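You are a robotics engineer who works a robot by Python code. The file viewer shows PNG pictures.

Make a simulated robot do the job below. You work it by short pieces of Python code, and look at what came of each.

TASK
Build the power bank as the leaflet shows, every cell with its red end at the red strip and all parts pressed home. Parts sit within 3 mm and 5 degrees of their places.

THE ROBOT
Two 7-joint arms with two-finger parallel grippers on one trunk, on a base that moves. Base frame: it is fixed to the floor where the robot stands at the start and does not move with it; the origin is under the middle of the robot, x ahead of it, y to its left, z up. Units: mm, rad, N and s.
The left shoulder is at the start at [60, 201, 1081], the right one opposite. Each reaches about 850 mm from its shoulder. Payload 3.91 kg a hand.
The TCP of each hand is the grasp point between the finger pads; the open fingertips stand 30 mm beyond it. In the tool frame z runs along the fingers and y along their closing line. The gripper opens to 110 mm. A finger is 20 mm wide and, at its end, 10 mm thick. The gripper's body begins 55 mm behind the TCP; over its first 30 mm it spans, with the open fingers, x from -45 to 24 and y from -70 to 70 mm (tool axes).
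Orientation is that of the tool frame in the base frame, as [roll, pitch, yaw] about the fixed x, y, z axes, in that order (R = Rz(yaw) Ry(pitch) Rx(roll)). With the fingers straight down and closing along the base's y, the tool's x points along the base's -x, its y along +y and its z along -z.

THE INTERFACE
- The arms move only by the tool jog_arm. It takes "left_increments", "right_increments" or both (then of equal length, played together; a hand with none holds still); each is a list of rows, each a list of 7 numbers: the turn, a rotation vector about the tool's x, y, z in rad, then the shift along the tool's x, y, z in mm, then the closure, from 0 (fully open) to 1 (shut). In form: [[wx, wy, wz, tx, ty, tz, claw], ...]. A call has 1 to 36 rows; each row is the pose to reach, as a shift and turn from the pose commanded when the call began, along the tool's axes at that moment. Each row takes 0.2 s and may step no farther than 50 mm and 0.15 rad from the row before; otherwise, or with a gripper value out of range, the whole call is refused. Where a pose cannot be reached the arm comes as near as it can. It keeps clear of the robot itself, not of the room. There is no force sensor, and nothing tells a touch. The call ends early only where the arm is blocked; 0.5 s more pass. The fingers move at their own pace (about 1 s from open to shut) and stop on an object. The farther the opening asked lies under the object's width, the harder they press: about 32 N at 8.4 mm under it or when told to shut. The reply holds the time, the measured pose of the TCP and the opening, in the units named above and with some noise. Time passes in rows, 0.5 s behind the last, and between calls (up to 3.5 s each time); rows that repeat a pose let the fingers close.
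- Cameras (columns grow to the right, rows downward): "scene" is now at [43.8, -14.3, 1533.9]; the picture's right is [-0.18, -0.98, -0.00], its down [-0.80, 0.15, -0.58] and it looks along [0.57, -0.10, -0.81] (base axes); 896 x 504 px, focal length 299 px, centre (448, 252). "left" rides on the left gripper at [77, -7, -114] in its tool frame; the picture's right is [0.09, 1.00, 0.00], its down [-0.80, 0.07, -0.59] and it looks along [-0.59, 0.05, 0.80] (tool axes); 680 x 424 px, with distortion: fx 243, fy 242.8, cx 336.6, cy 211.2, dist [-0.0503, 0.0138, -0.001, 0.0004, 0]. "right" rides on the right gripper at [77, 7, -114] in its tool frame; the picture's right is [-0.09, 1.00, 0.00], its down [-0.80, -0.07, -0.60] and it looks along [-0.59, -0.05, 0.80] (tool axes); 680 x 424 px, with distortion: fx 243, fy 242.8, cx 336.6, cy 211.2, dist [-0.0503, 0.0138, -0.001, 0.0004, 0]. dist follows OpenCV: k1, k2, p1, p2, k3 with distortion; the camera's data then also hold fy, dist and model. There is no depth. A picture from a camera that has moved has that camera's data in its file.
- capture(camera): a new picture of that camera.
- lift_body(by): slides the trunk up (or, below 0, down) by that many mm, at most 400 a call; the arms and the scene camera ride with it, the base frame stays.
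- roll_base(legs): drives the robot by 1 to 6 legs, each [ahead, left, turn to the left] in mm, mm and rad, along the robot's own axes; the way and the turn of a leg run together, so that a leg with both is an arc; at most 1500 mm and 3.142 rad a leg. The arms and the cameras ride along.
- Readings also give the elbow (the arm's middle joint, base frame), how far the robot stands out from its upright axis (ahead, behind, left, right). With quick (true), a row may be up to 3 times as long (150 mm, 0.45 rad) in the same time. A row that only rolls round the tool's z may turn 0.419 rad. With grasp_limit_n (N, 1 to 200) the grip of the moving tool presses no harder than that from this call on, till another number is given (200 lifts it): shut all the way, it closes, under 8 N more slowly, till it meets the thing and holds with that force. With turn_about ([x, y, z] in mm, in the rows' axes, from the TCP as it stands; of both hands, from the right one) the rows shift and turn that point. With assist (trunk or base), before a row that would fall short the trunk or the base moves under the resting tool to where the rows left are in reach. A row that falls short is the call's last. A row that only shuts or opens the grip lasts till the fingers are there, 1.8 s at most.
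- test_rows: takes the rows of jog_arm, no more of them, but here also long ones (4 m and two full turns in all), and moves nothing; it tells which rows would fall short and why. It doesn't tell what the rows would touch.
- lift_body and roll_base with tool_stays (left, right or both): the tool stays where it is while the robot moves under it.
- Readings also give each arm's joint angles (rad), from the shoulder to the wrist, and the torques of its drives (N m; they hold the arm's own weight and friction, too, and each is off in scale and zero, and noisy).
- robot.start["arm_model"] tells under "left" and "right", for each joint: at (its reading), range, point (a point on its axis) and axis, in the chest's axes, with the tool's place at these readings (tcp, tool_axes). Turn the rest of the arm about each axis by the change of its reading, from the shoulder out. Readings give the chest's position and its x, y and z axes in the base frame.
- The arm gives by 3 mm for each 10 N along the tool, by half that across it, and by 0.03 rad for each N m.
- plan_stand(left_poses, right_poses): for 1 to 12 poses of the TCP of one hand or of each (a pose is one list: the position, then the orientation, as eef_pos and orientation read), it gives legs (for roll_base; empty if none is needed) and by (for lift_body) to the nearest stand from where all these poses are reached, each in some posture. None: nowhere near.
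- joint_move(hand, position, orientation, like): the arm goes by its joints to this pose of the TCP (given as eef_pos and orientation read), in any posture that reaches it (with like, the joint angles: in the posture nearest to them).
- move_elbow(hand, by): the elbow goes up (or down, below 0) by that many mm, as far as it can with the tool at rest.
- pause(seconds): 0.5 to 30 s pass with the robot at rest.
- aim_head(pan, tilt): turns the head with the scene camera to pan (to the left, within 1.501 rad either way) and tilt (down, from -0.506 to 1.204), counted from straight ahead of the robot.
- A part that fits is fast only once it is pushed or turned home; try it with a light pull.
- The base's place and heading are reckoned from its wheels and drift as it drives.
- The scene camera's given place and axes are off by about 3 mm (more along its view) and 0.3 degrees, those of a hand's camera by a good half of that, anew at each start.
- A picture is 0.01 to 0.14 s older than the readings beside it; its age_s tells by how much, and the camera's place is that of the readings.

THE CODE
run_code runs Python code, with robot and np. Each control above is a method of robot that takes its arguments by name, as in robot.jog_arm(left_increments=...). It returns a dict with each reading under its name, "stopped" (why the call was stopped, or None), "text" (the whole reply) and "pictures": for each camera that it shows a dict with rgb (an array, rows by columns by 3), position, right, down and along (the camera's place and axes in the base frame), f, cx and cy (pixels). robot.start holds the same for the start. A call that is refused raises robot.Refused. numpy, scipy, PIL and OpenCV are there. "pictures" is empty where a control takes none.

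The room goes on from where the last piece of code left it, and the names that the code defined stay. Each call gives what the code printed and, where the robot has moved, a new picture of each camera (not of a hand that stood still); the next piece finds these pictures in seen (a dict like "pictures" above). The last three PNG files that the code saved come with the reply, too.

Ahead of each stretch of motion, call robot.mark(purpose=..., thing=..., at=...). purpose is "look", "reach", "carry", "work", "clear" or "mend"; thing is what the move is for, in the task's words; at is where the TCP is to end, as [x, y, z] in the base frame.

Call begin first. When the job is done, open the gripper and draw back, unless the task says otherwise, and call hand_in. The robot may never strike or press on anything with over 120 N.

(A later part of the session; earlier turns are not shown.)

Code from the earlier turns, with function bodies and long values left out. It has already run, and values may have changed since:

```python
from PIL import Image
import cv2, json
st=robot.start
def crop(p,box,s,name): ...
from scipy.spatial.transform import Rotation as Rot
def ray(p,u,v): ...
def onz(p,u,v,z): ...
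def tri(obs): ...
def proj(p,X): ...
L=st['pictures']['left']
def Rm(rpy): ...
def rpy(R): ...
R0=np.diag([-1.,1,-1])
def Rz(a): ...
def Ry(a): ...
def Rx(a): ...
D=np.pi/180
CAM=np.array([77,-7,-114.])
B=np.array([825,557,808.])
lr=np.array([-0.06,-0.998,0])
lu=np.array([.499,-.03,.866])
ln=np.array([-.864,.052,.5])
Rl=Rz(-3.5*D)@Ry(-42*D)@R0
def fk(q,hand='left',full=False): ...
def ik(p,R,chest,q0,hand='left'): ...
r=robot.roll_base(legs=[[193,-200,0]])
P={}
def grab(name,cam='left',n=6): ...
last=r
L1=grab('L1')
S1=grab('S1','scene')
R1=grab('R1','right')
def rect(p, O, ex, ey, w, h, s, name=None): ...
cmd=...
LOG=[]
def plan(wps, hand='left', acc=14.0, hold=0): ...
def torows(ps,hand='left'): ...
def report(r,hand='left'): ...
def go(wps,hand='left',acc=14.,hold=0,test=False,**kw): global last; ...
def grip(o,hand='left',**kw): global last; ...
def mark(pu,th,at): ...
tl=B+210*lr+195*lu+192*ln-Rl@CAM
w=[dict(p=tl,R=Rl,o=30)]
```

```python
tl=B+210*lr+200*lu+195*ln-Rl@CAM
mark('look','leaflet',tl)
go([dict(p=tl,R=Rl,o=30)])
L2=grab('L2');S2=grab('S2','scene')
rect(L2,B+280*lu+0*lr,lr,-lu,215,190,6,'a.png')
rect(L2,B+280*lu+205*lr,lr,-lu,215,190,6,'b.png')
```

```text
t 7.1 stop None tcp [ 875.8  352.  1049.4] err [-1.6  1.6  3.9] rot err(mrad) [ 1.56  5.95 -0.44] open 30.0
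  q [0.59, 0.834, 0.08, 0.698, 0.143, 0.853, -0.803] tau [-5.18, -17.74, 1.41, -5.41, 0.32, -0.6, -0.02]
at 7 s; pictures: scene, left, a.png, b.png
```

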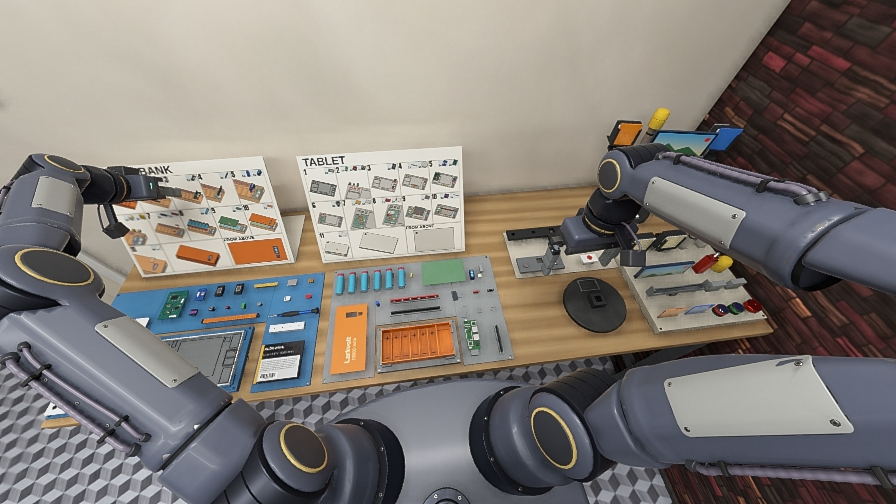

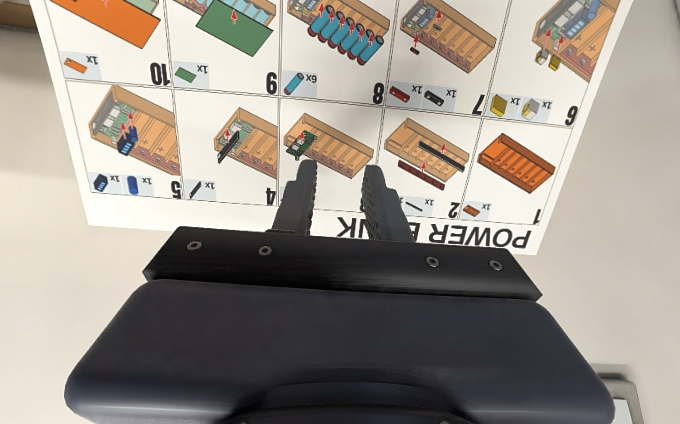

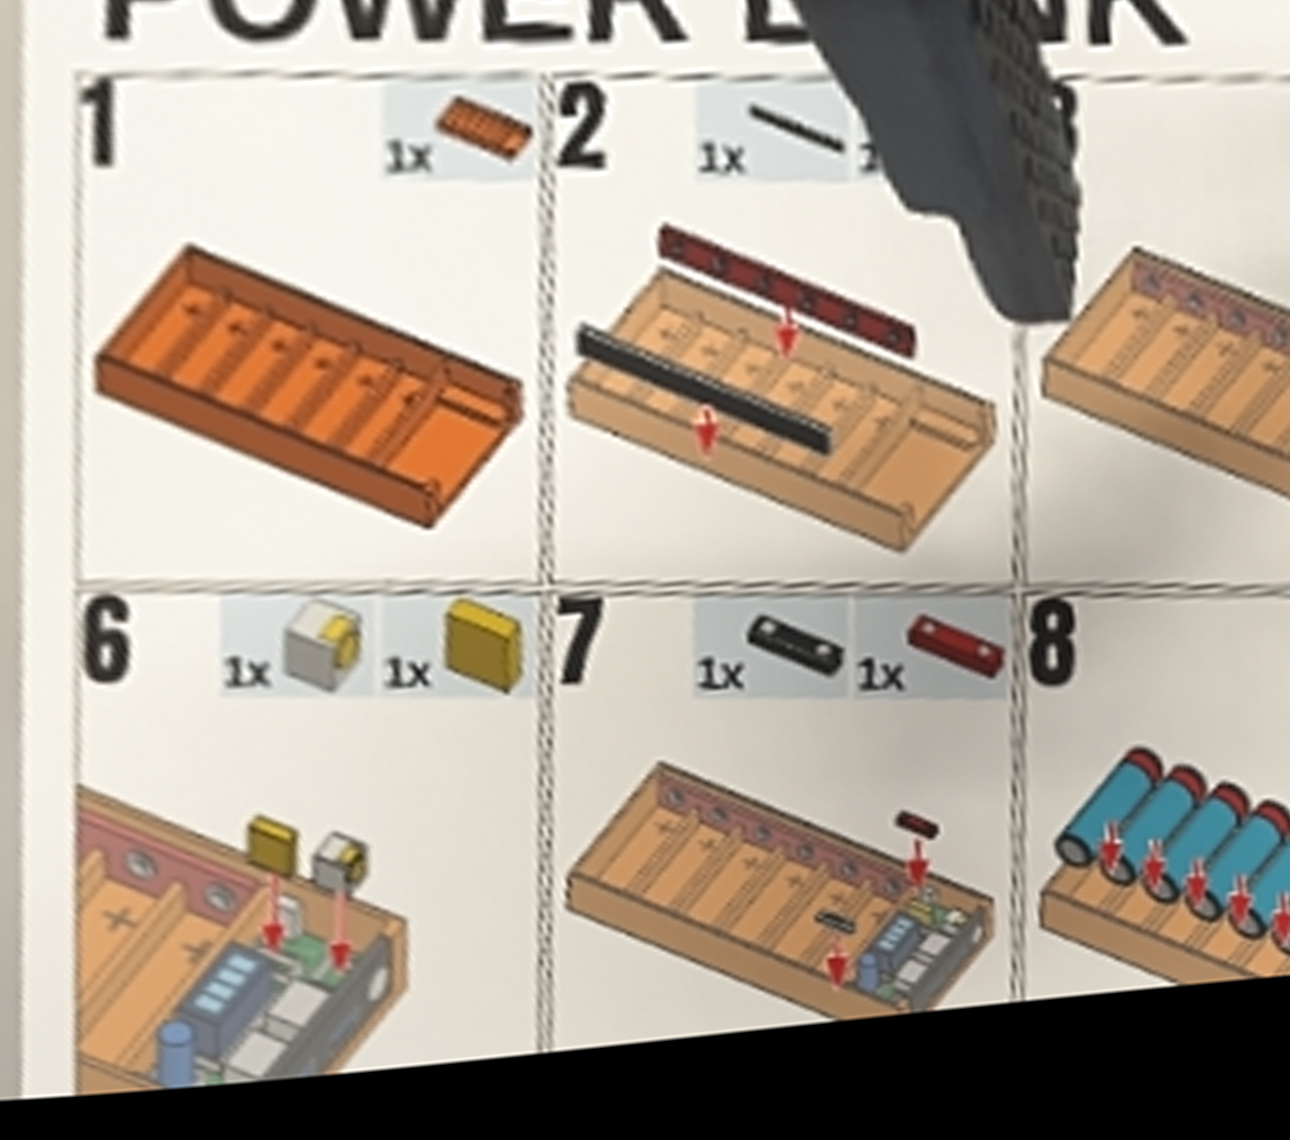

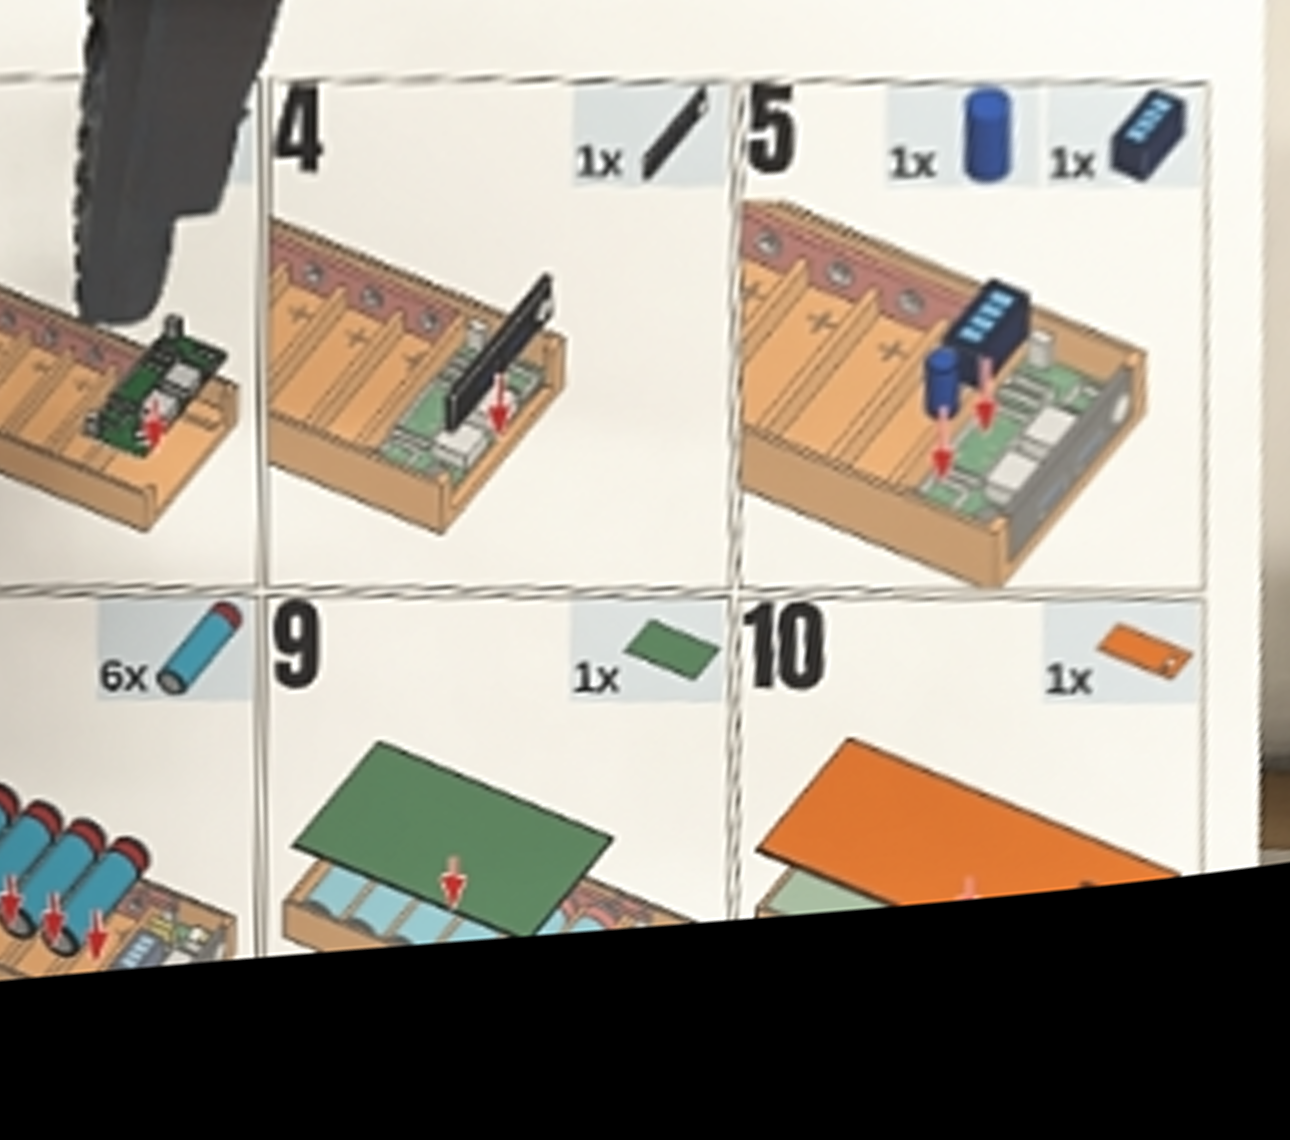

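```python
tl=B+175*lr+92*lu+195*ln-Rl@CAM
mark('look','leaflet',tl)
go([dict(p=tl)])
L3=grab('L3')
rect(L3,B+185*lu+0*lr,lr,-lu,185,185,7,'a.png')
rect(L3,B+185*lu+165*lr,lr,-lu,255,185,5.5,'b.png')
```

```text
t 8.8 stop None tcp [827.4 389.2 955. ] err [1.79 0.63 3.02] rot err(mrad) [-0.07  6.05 -1.9 ] open 30.0
  q [0.787, 0.866, 0.185, 0.894, 0.22, 0.674, -1.033] tau [-4.2, -17.36, 2.47, -5.33, 0.42, -0.32, -0.1]
at 9 s; pictures: scene, left, a.png, b.png
```

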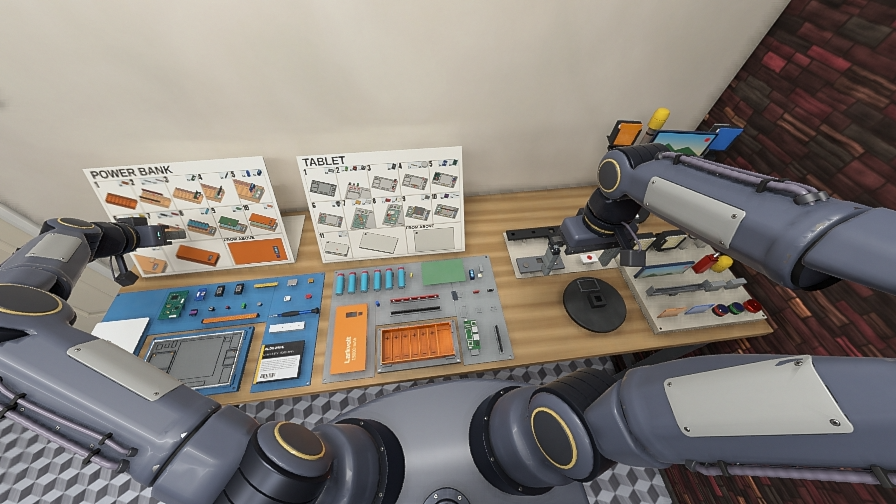

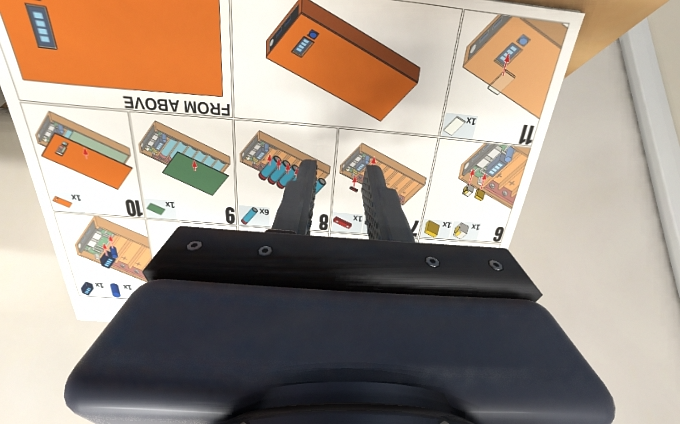

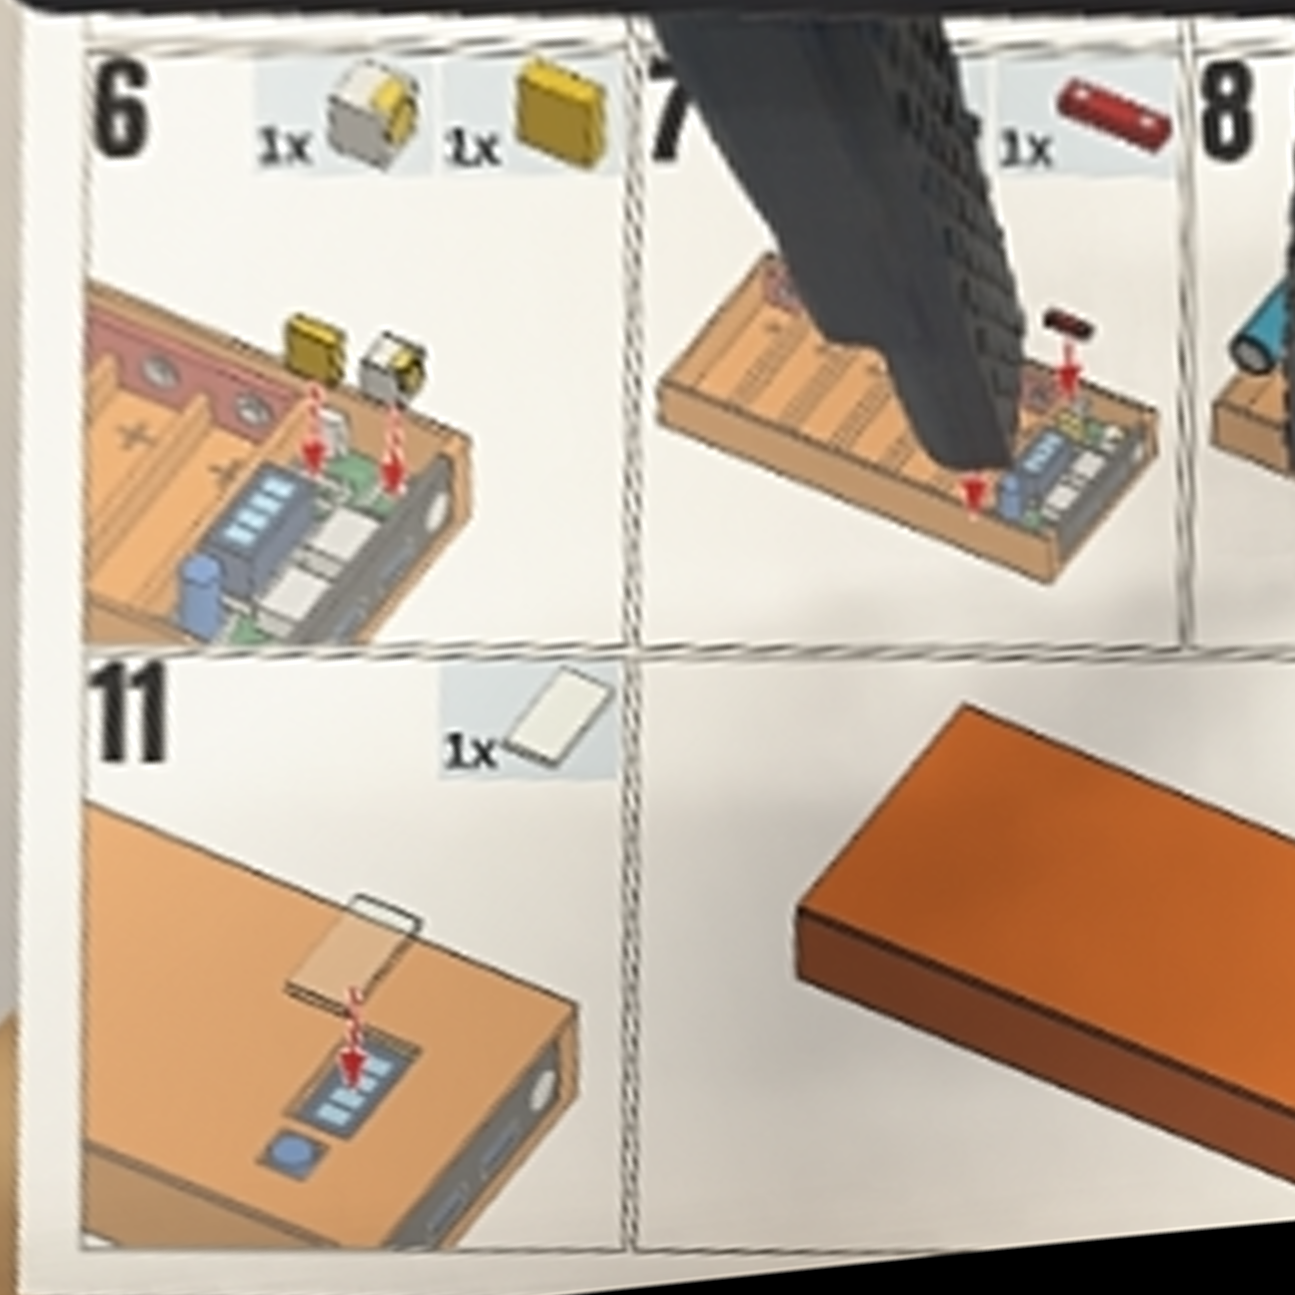

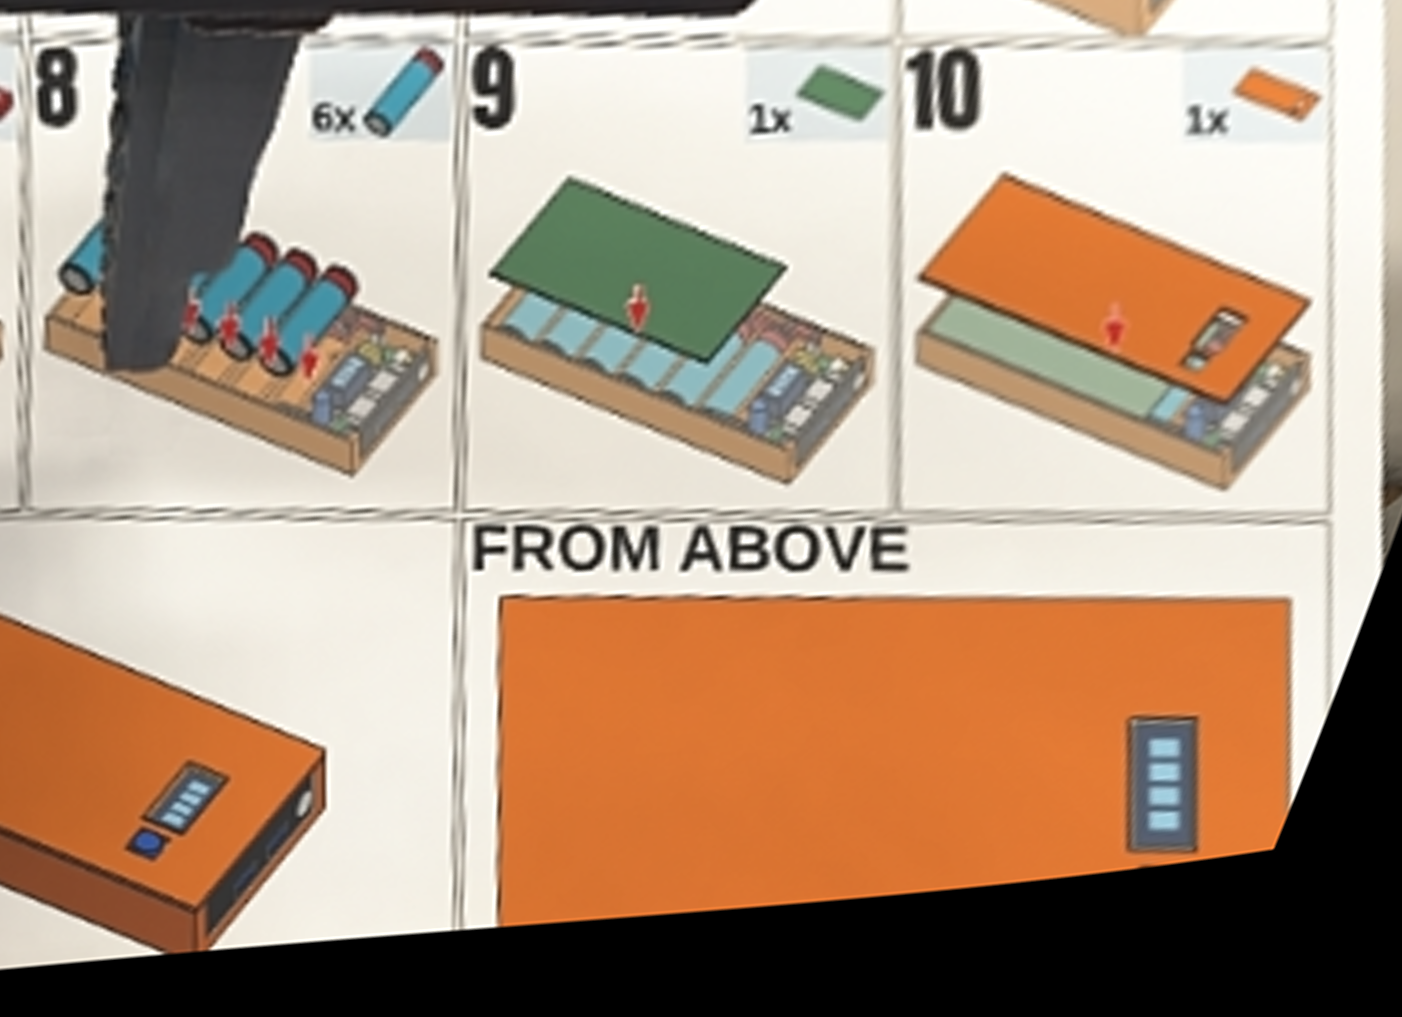

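```python
def camR(p): 
    M=np.stack([p['right'],p['down'],p['along']],1);U,_,Vt=np.linalg.svd(M);return U@Vt
np.set_printoptions(precision=3)
for r_,p in [(st,L),(r,L1),(LOG[0][5],L2),(LOG[1][5],L3)]:
    R=Rm(r_['left_orientation']);t=np.array(r_['left_eef_pos'])
    print(R.T@(p['position']-t),Rot.from_matrix(R.T@camR(p)).as_rotvec(), r_['chest position'])
    a,b=fk(r_['left_joint angles']);C=np.array(r_['chest axes']).T
    print('   fk',C@a+r_['chest position']-t, Rot.from_matrix(C@b@R.T).as_rotvec()*1000)
    if r_['pictures']: print('   ',r_['pictures']['left']['position'],p['position'])
np.set_printoptions(precision=2)
TH=-3.4*D
ex=np.array([np.cos(TH),np.sin(TH),0]);ey=np.array([-np.sin(TH),np.cos(TH),0]);ez=np.array([0,0,1.])
def top(p,x0,x1,y0,y1,z,s,name=None,grid=10):
    # base-aligned top view: up = +x, left = +y
    im=rect(p,(x1,y1,z),(0,-1,0),(-1,0,0),y1-y0,x1-x0,s).copy()
    if grid:
        for x in range(int(np.ceil(x0/grid))*grid,int(x1)+1,grid):
            v=int(round((x1-x)*s));cv2.line(im,(0,v),(10,v),(255,255,0),1);cv2.putText(im,str(x),(12,v+4),0,.4,(255,255,0),1)
        for y in range(int(np.ceil(y0/grid))*grid,int(y1)+1,grid):
            u=int(round((y1-y)*s));cv2.line(im,(u,0),(u,10),(255,255,0),1);cv2.putText(im,str(y),(u-16,22),0,.4,(255,255,0),1)
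    if name: Image.fromarray(im).save(name)
    return im
top(L1,400,760,-430,60,812,2.6,'a.png',20);top(S2,400,760,-430,60,812,2.6,'b.png',20);top(R1,400,760,-430,60,812,2.6,'c.png',20);
```

```text
[  75.58    -8.728 -115.162] [-0.516 -0.468  1.429] [1.4, -1.5, 1081.4]
   fk [-1.193 -1.038  0.846] [2.087 0.343 0.08 ]
    [ 369.2  -29.  1233.5] [ 369.2  -29.  1233.5]
[  76.905   -7.244 -115.242] [-0.515 -0.47   1.428] [202.2, -203.1, 1081.2]
   fk [-0.459  1.22   1.39 ] [ 2.624 -0.894 -0.962]
[  76.594   -7.685 -112.312] [-0.516 -0.473  1.428] [200.5, -201.3, 1080.7]
   fk [-2.026  2.422  0.61 ] [ 0.609 -4.54   1.645]
[  77.516   -7.613 -113.248] [-0.514 -0.471  1.428] [200.4, -201.1, 1080.7]
   fk [-1.705  1.355  0.136] [-0.552 -2.47   1.264]
at 9 s; pictures: a.png, b.png, c.png
```

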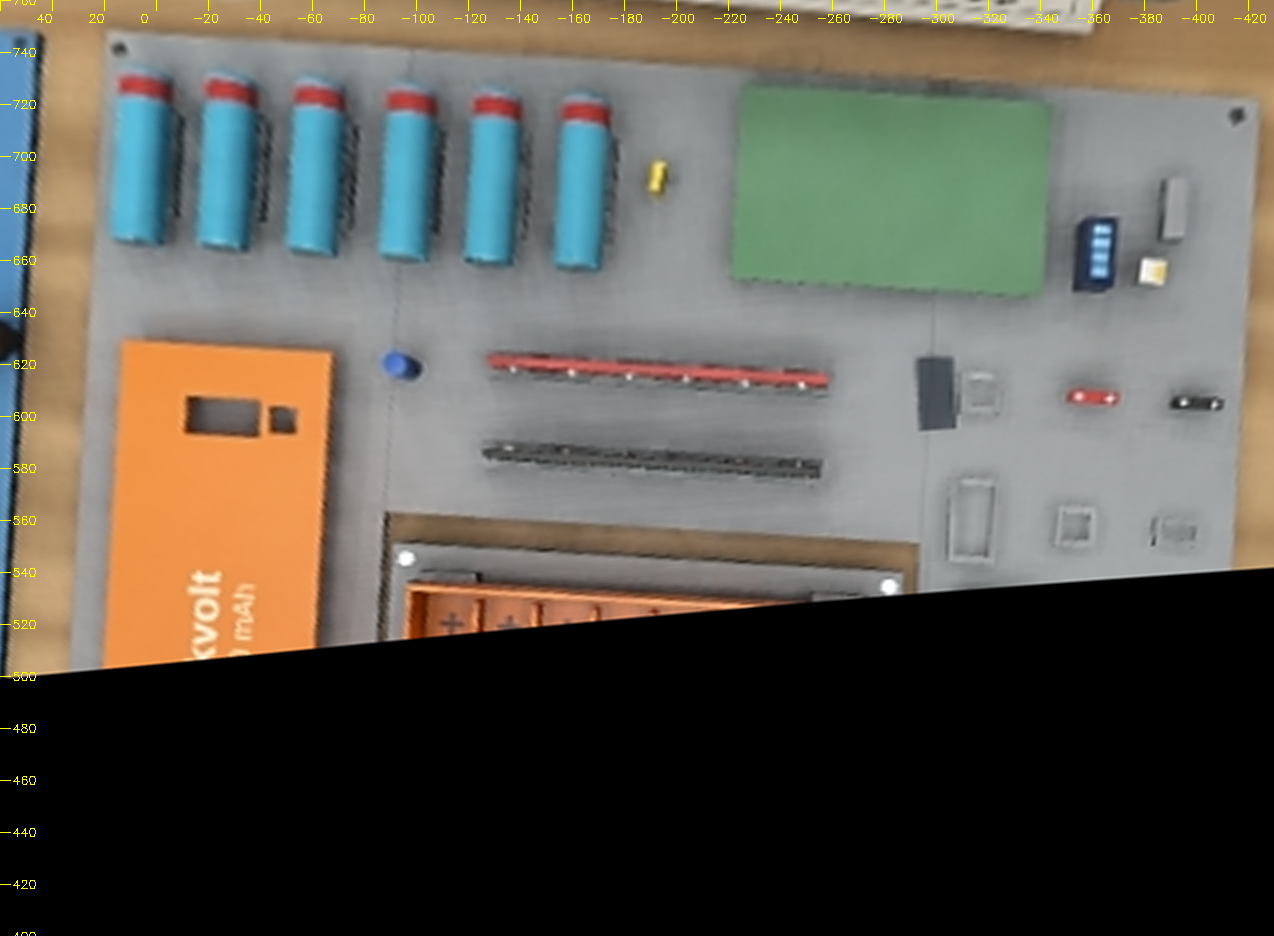

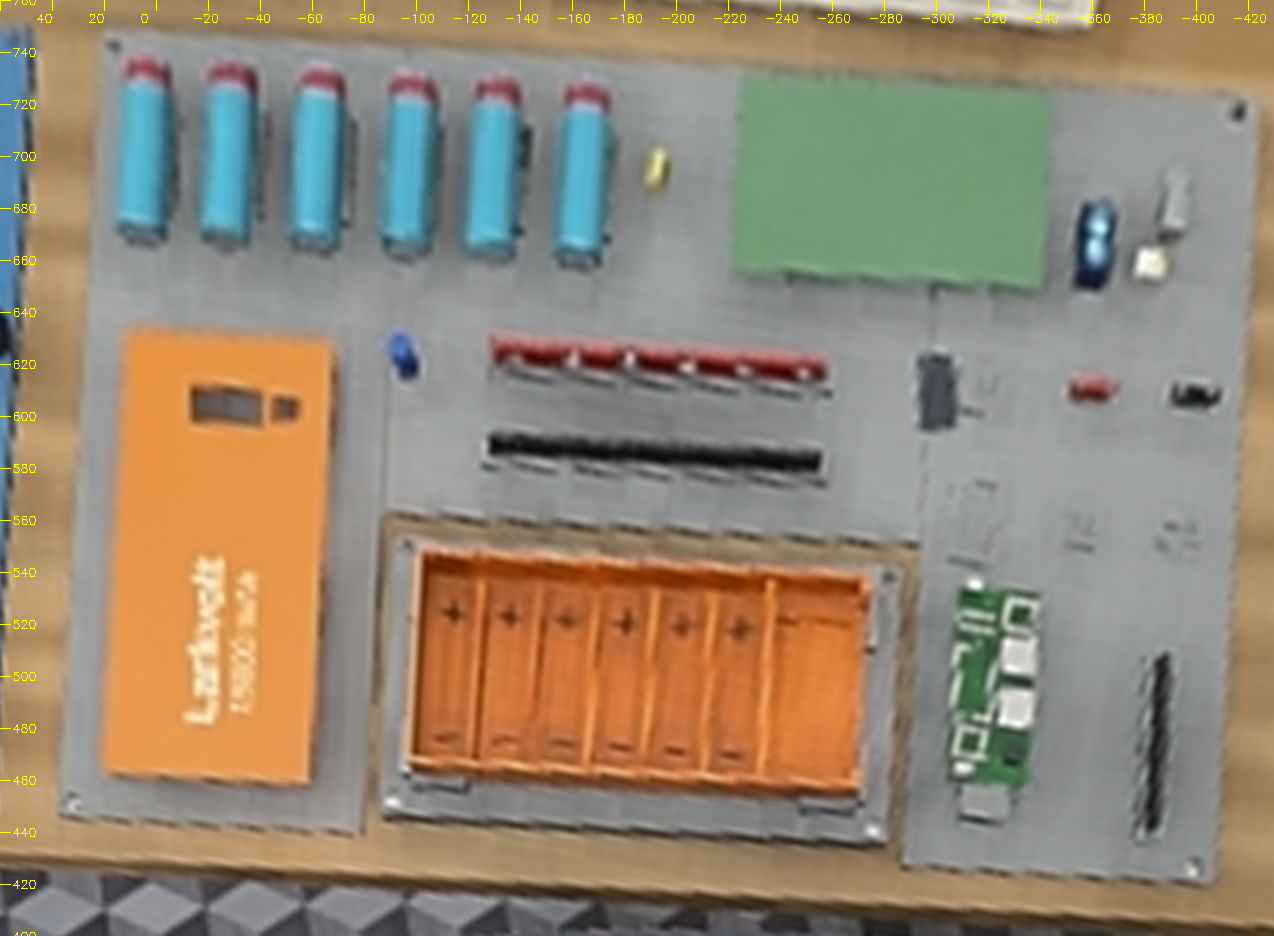

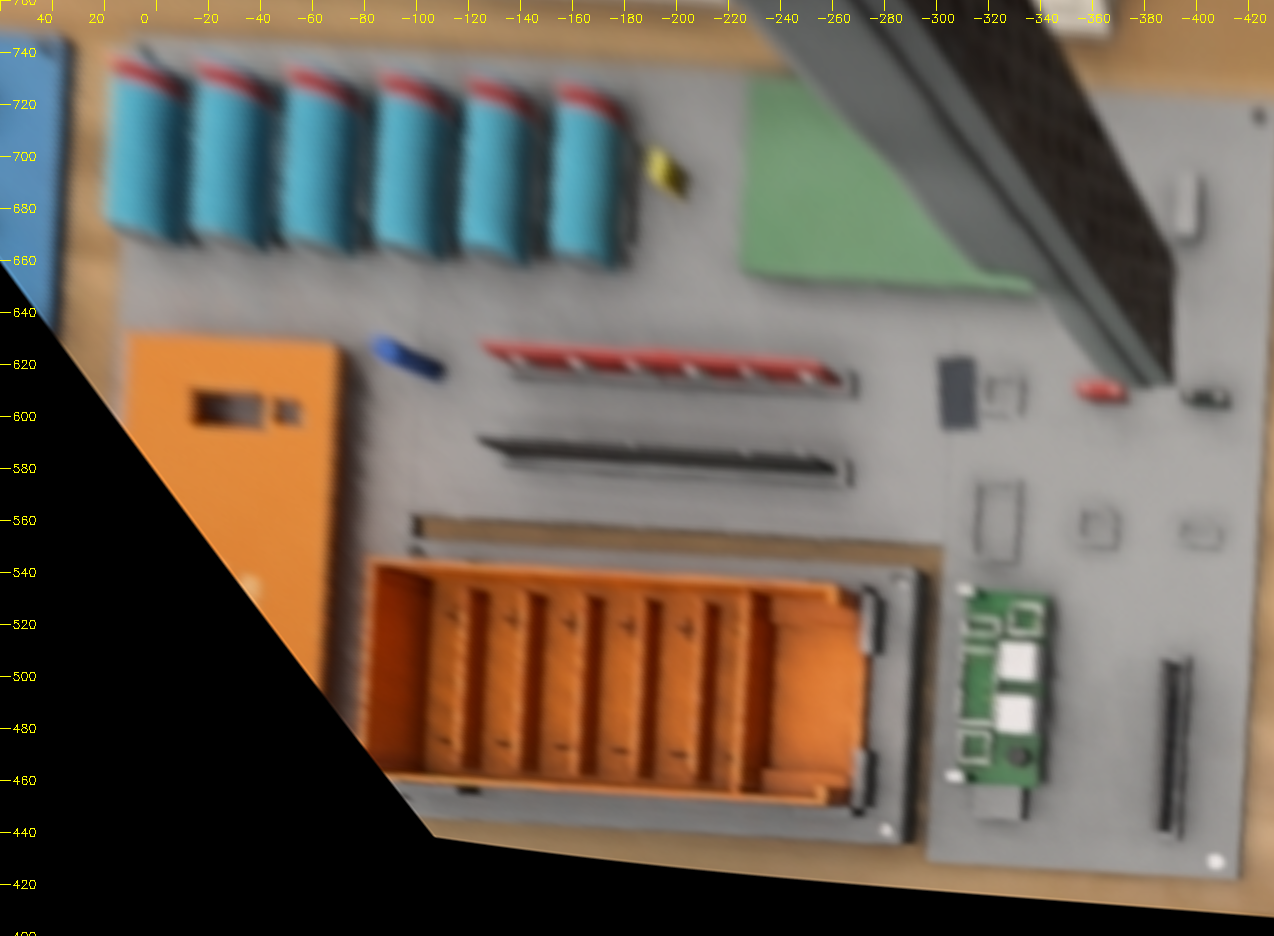

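```python
recs=[(st,L),(r,L1),(LOG[0][5],L2),(LOG[1][5],L3)]
RM=Rot.from_matrix([Rm(a['left_orientation']).T@camR(p) for a,p in recs]).mean().as_matrix()
print(RM.T)
def tool_of(p):
    R=camR(p)@RM.T; return np.array(p['position'])-R@CAM,R
for lg,p in zip(LOG,(L2,L3)):
    t,R=tool_of(p);print(t-lg[1],Rot.from_matrix(R@lg[2].T).as_rotvec()*1000)
print(tool_of(L1)[0],Rot.from_matrix(tool_of(L1)[1]@R0.T).as_rotvec()*1000)
def view(p,box,s,name=None,pts=None,lines=None,ticks=True):
    x0,y0,x1,y1=box
    M=np.array([[s,0,-x0*s],[0,s,-y0*s]],float)
    im=cv2.warpAffine(p['rgb'],M,(int((x1-x0)*s),int((y1-y0)*s)),flags=cv2.INTER_CUBIC)
    if ticks:
        for x in range(int(np.ceil(x0/10))*10,int(x1)+1,10):
            u=int(round((x-x0)*s));cv2.line(im,(u,0),(u,8),(255,255,0),1);cv2.putText(im,str(x),(u-12,20),0,.38,(255,255,0),1)
        for y in range(int(np.ceil(y0/10))*10,int(y1)+1,10):
            v=int(round((y-y0)*s));cv2.line(im,(0,v),(8,v),(255,255,0),1);cv2.putText(im,str(y),(10,v+4),0,.38,(255,255,0),1)
    f=lambda X:np.round((proj(p,X)-[x0,y0])*s*16).astype(np.int32)
    if pts is not None:
        for q in f(pts): cv2.circle(im,tuple(int(a) for a in q),40,(255,0,255),1,cv2.LINE_AA,4)
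    for l in (lines or []):
        l=np.array(l,float);dl=np.concatenate([np.linspace(l[i],l[i+1],8) for i in range(len(l)-1)])
        cv2.polylines(im,[f(dl)],False,(0,255,0),1,cv2.LINE_AA,4)
    if name: Image.fromarray(im).save(name)
    return im
def fingers(p,o):
    t,R=tool_of(p);ls=[]
    for s in (-1,1):
        ls.append([t+R@np.array(a) for a in [(10,s*o/2,0),(10,s*o/2,30),(10,s*(o/2+10),30),(10,s*(o/2+10),0)]])
        ls.append([t+R@np.array(a) for a in [(10,s*o/2,30),(-10,s*o/2,30),(-10,s*o/2,0)]])
    return ls
view(L2,(260,140,430,250),8,'a.png',lines=fingers(L2,30))
view(L1,(165,135,285,245),10,'b.png',lines=fingers(L1,110))
view(L1,(400,145,520,255),10,'c.png',lines=fingers(L1,110));
```

```text
[[ 0.09  1.   -0.  ]
 [-0.8   0.07 -0.59]
 [-0.59  0.05  0.8 ]]
[-0.14  0.75  3.21] [ 1.05  3.66 -0.95]
[ 1.85 -0.19  2.07] [-0.75  6.46 -3.27]
[ 644.82 -226.29 1118.6 ] [-0.47  2.62 -3.06]
at 9 s; pictures: a.png, b.png, c.png
```

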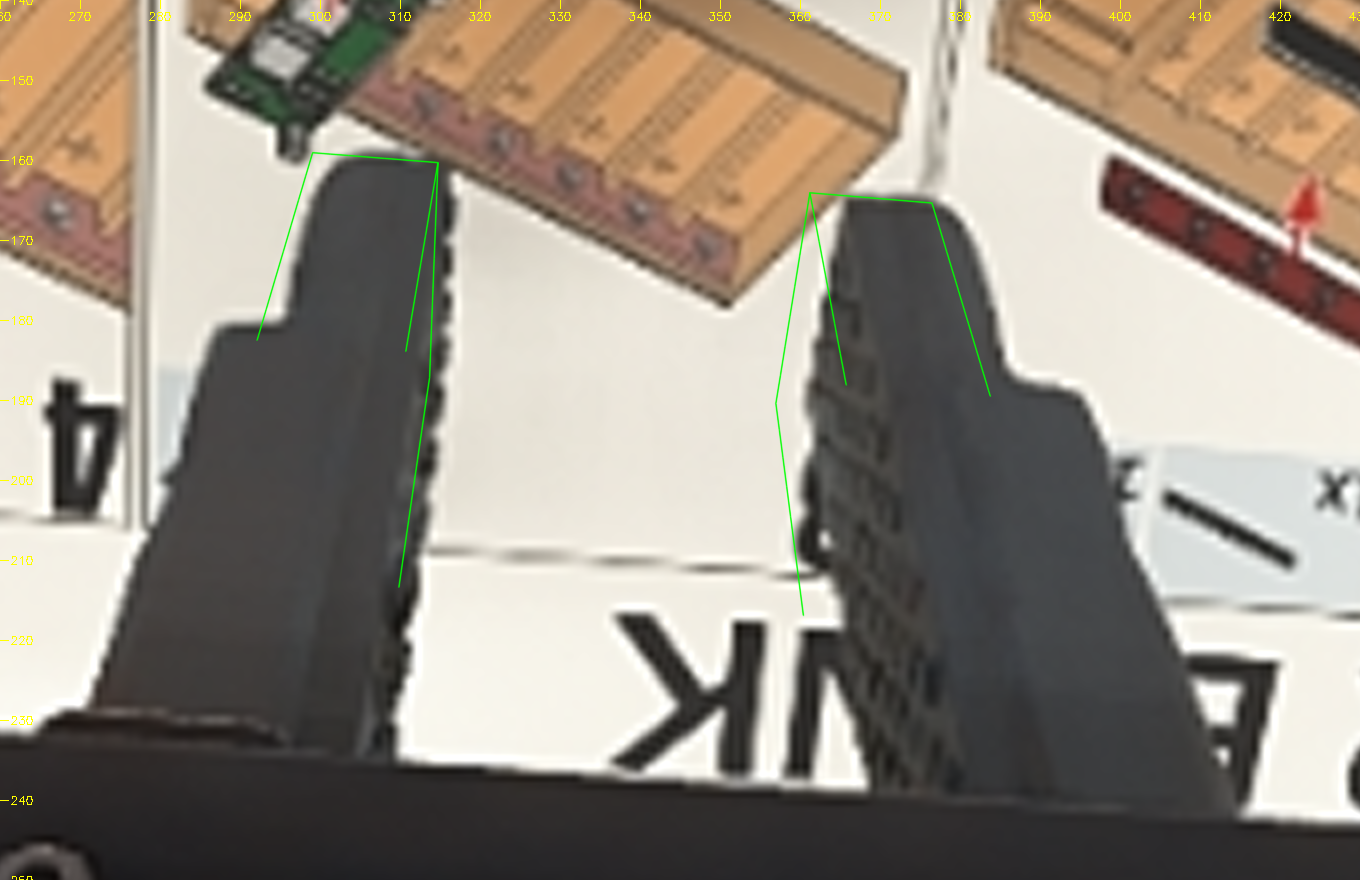

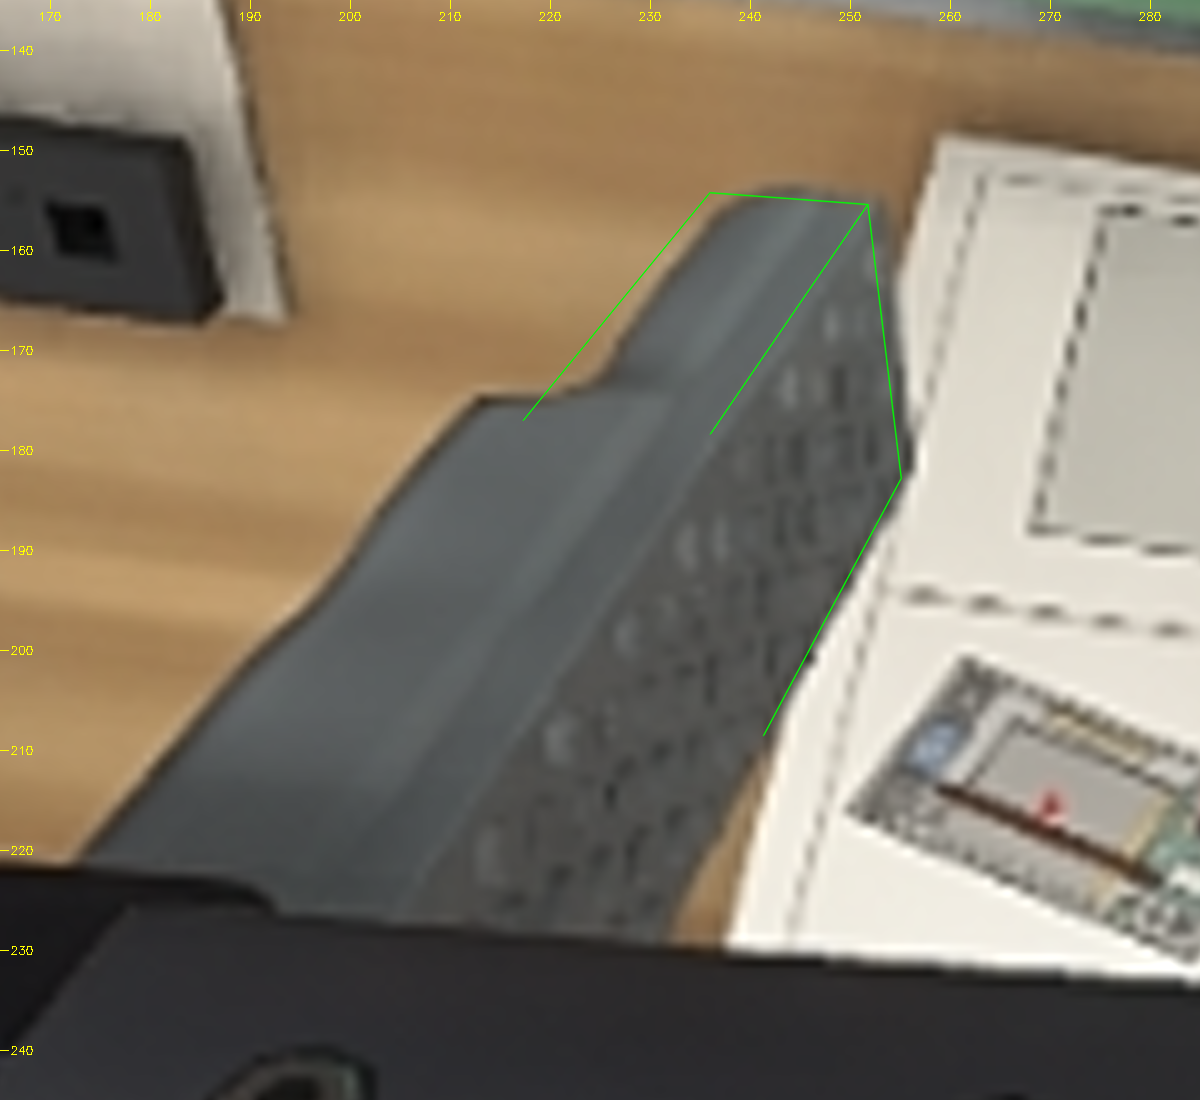

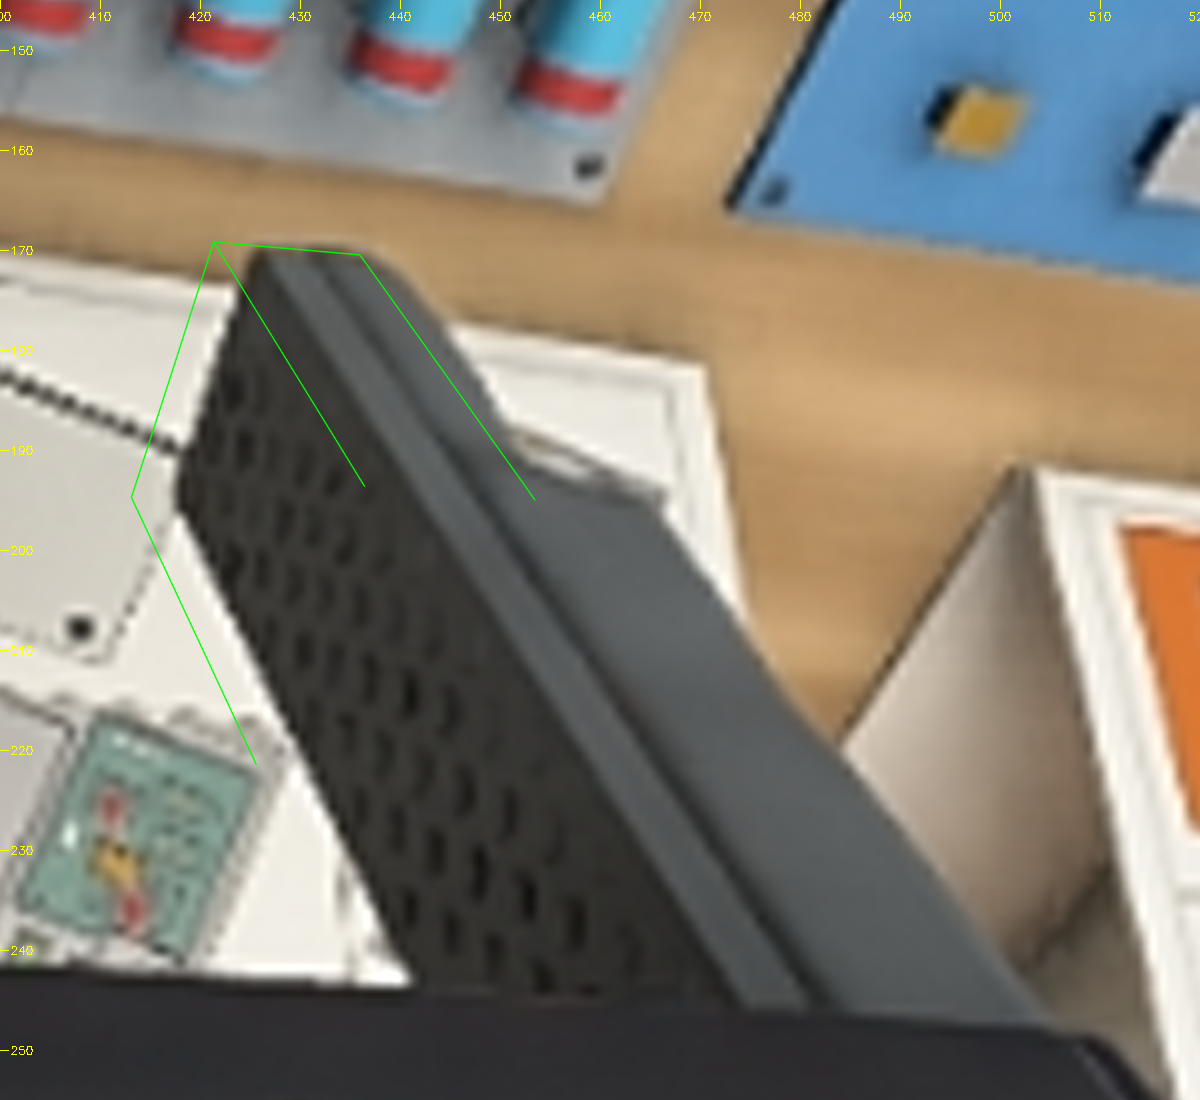

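```python
def RY(deg): return Rz(TH+deg*D)@R0
t=np.array([515,-190,925.])
mark('reach','black strip',[583,-190,855])
go([dict(p=t,R=RY(0),o=20)])
L4=grab('L4')
t_,R_=tool_of(L4);print(t_-cmd['left'][0],Rot.from_matrix(R_@cmd['left'][1].T).as_rotvec()*1000)
view(L4,(190,0,490,170),4.6,'a.png');view(L4,(20,0,230,170),6,'b.png');
```

```text
t 13.5 stop None tcp [ 514.  -189.1  926.7] err [-1.   0.9  1.7] rot err(mrad) [ 2.35 -4.15 -0.25] open 19.9
  q [-1.033, 0.686, -0.463, 2.119, 0.007, 0.602, 0.574] tau [-2.01, -7.97, -0.48, -2.65, -0.03, -0.11, -0.13]
[-0.24  0.14  2.83] [ 1.02 -1.6  -0.01]
at 14 s; pictures: scene, left, a.png, b.png
```

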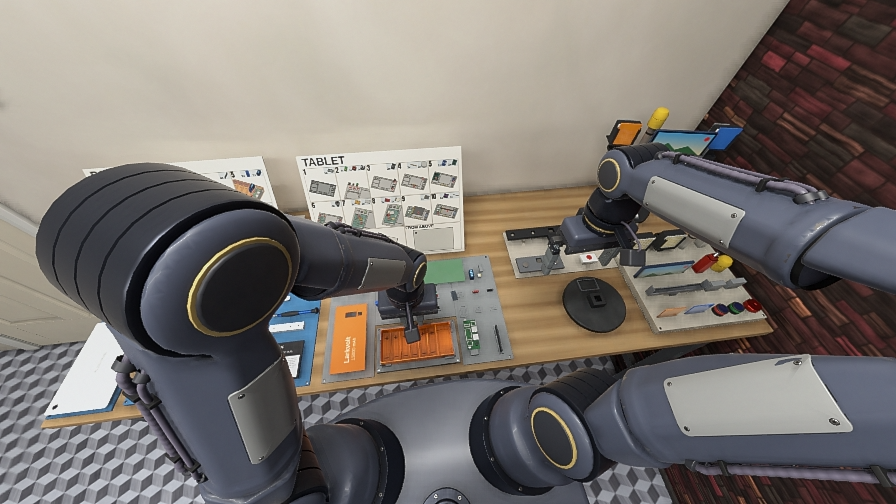

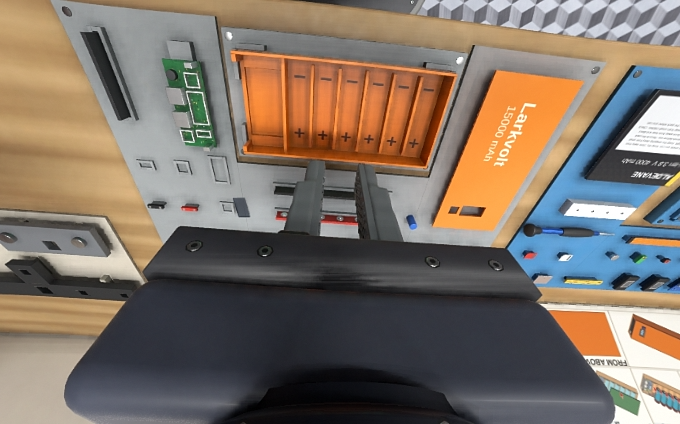

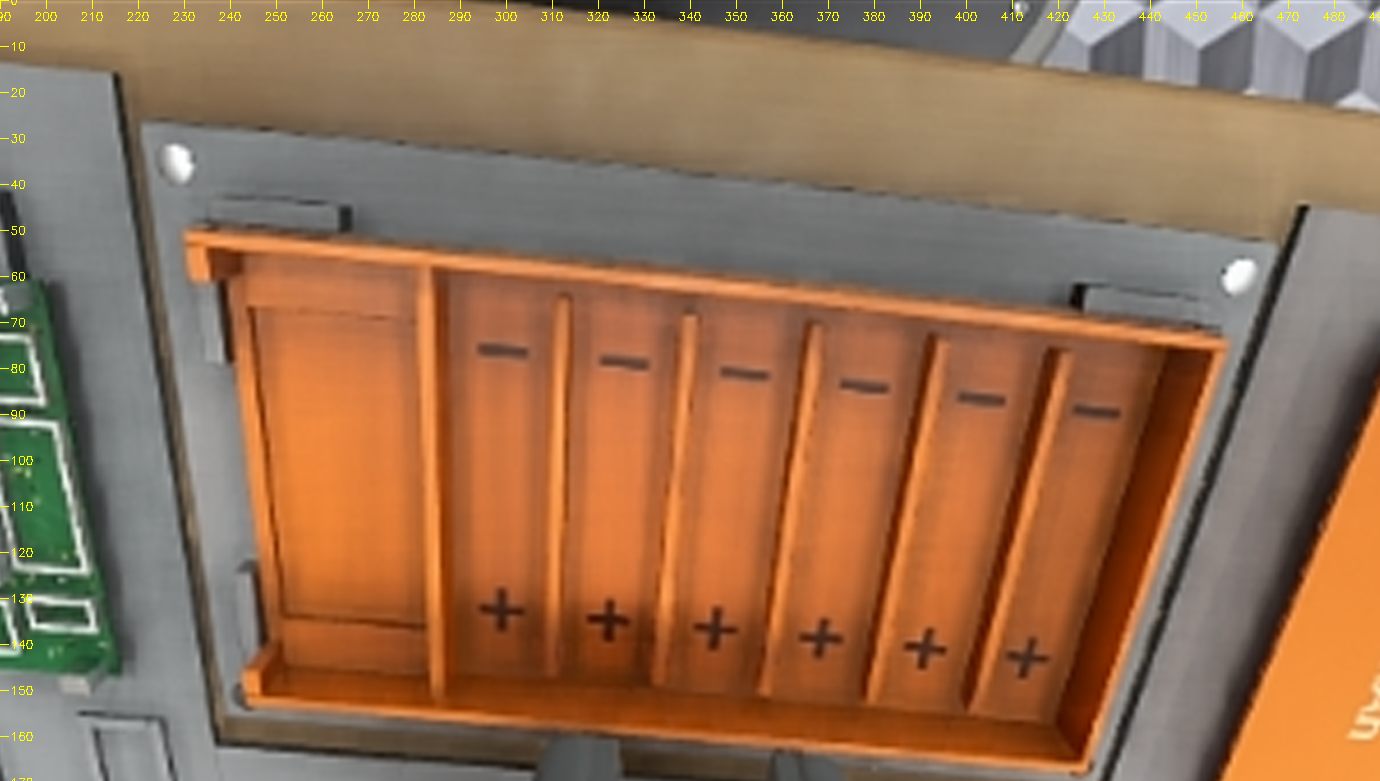

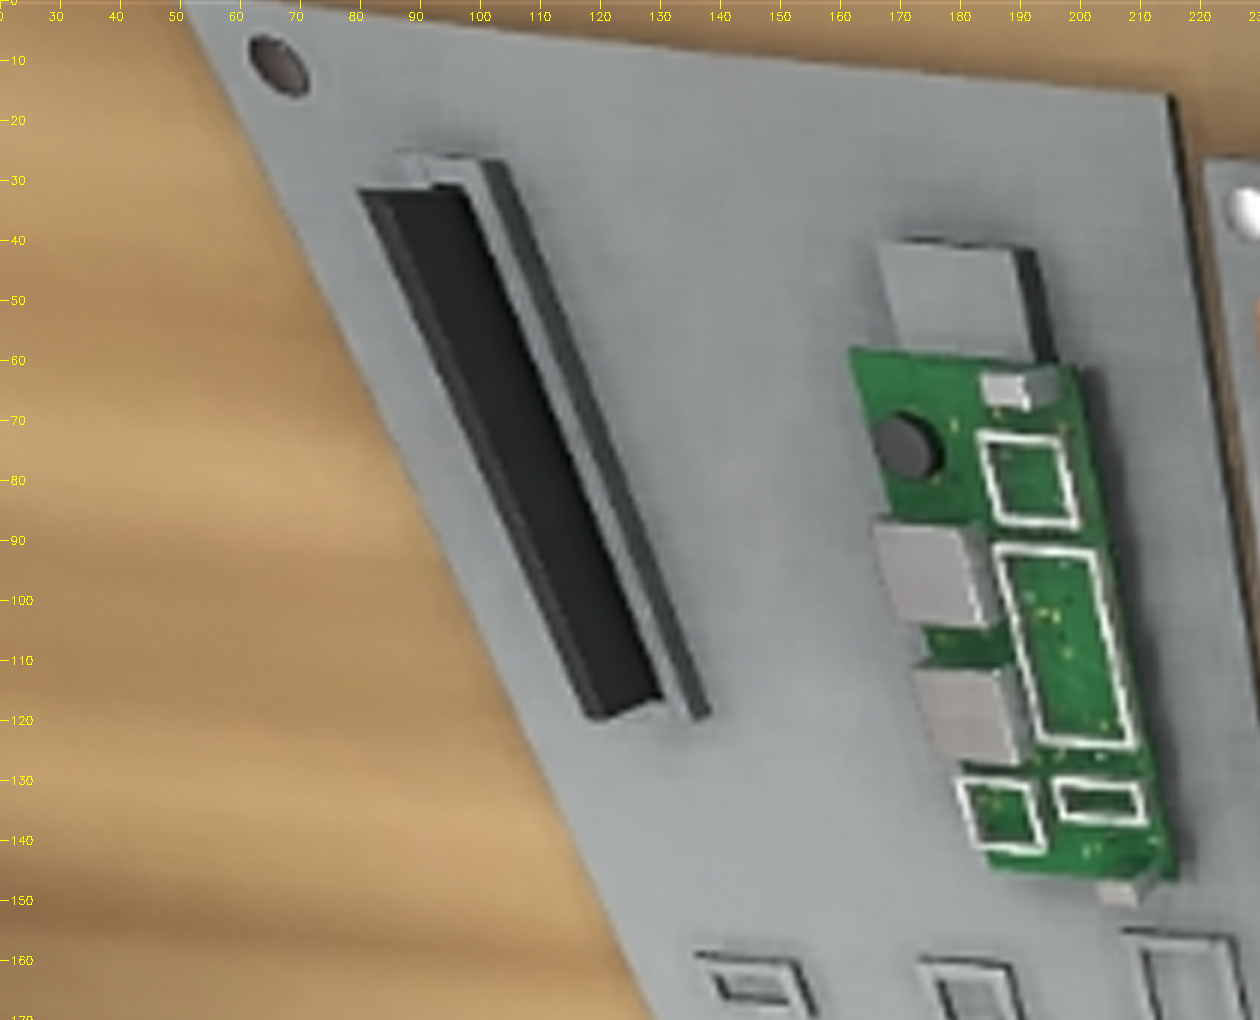

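```python
def obs(name,n=6):
    p=grab(name,'left',n);t_,R_=tool_of(p);p['cmd']=(cmd['left'][0].copy(),cmd['left'][1].copy(),cmd['left'][2]);p['r']=last
    print(name,'cam-derived tcp',t_,'vs cmd',t_-cmd['left'][0],Rot.from_matrix(R_@cmd['left'][1].T).as_rotvec()*1000)
    return p
go([dict(p=[583,-190,880],R=RY(-90),o=16)])
L5=obs('L5')
view(L5,(130,0,430,230),4.6,'a.png');view(L5,(370,0,670,230),4.6,'b.png');
```

```text
t 17.0 stop None tcp [ 582.9 -188.2  881.3] err [-0.1  1.8  1.3] rot err(mrad) [-1.72  4.7  -0.46] open 16.2
  q [-0.545, 0.822, -0.059, 1.927, -0.456, 0.62, -0.723] tau [-3.86, -11.12, 1.13, -2.36, 0.02, -0.04, -0.01]
L5 cam-derived tcp [ 582.83 -189.99  882.3 ] vs cmd [-0.17  0.01  2.3 ] [-2.68  4.09 -0.28]
at 17 s; pictures: scene, left, a.png, b.png
```

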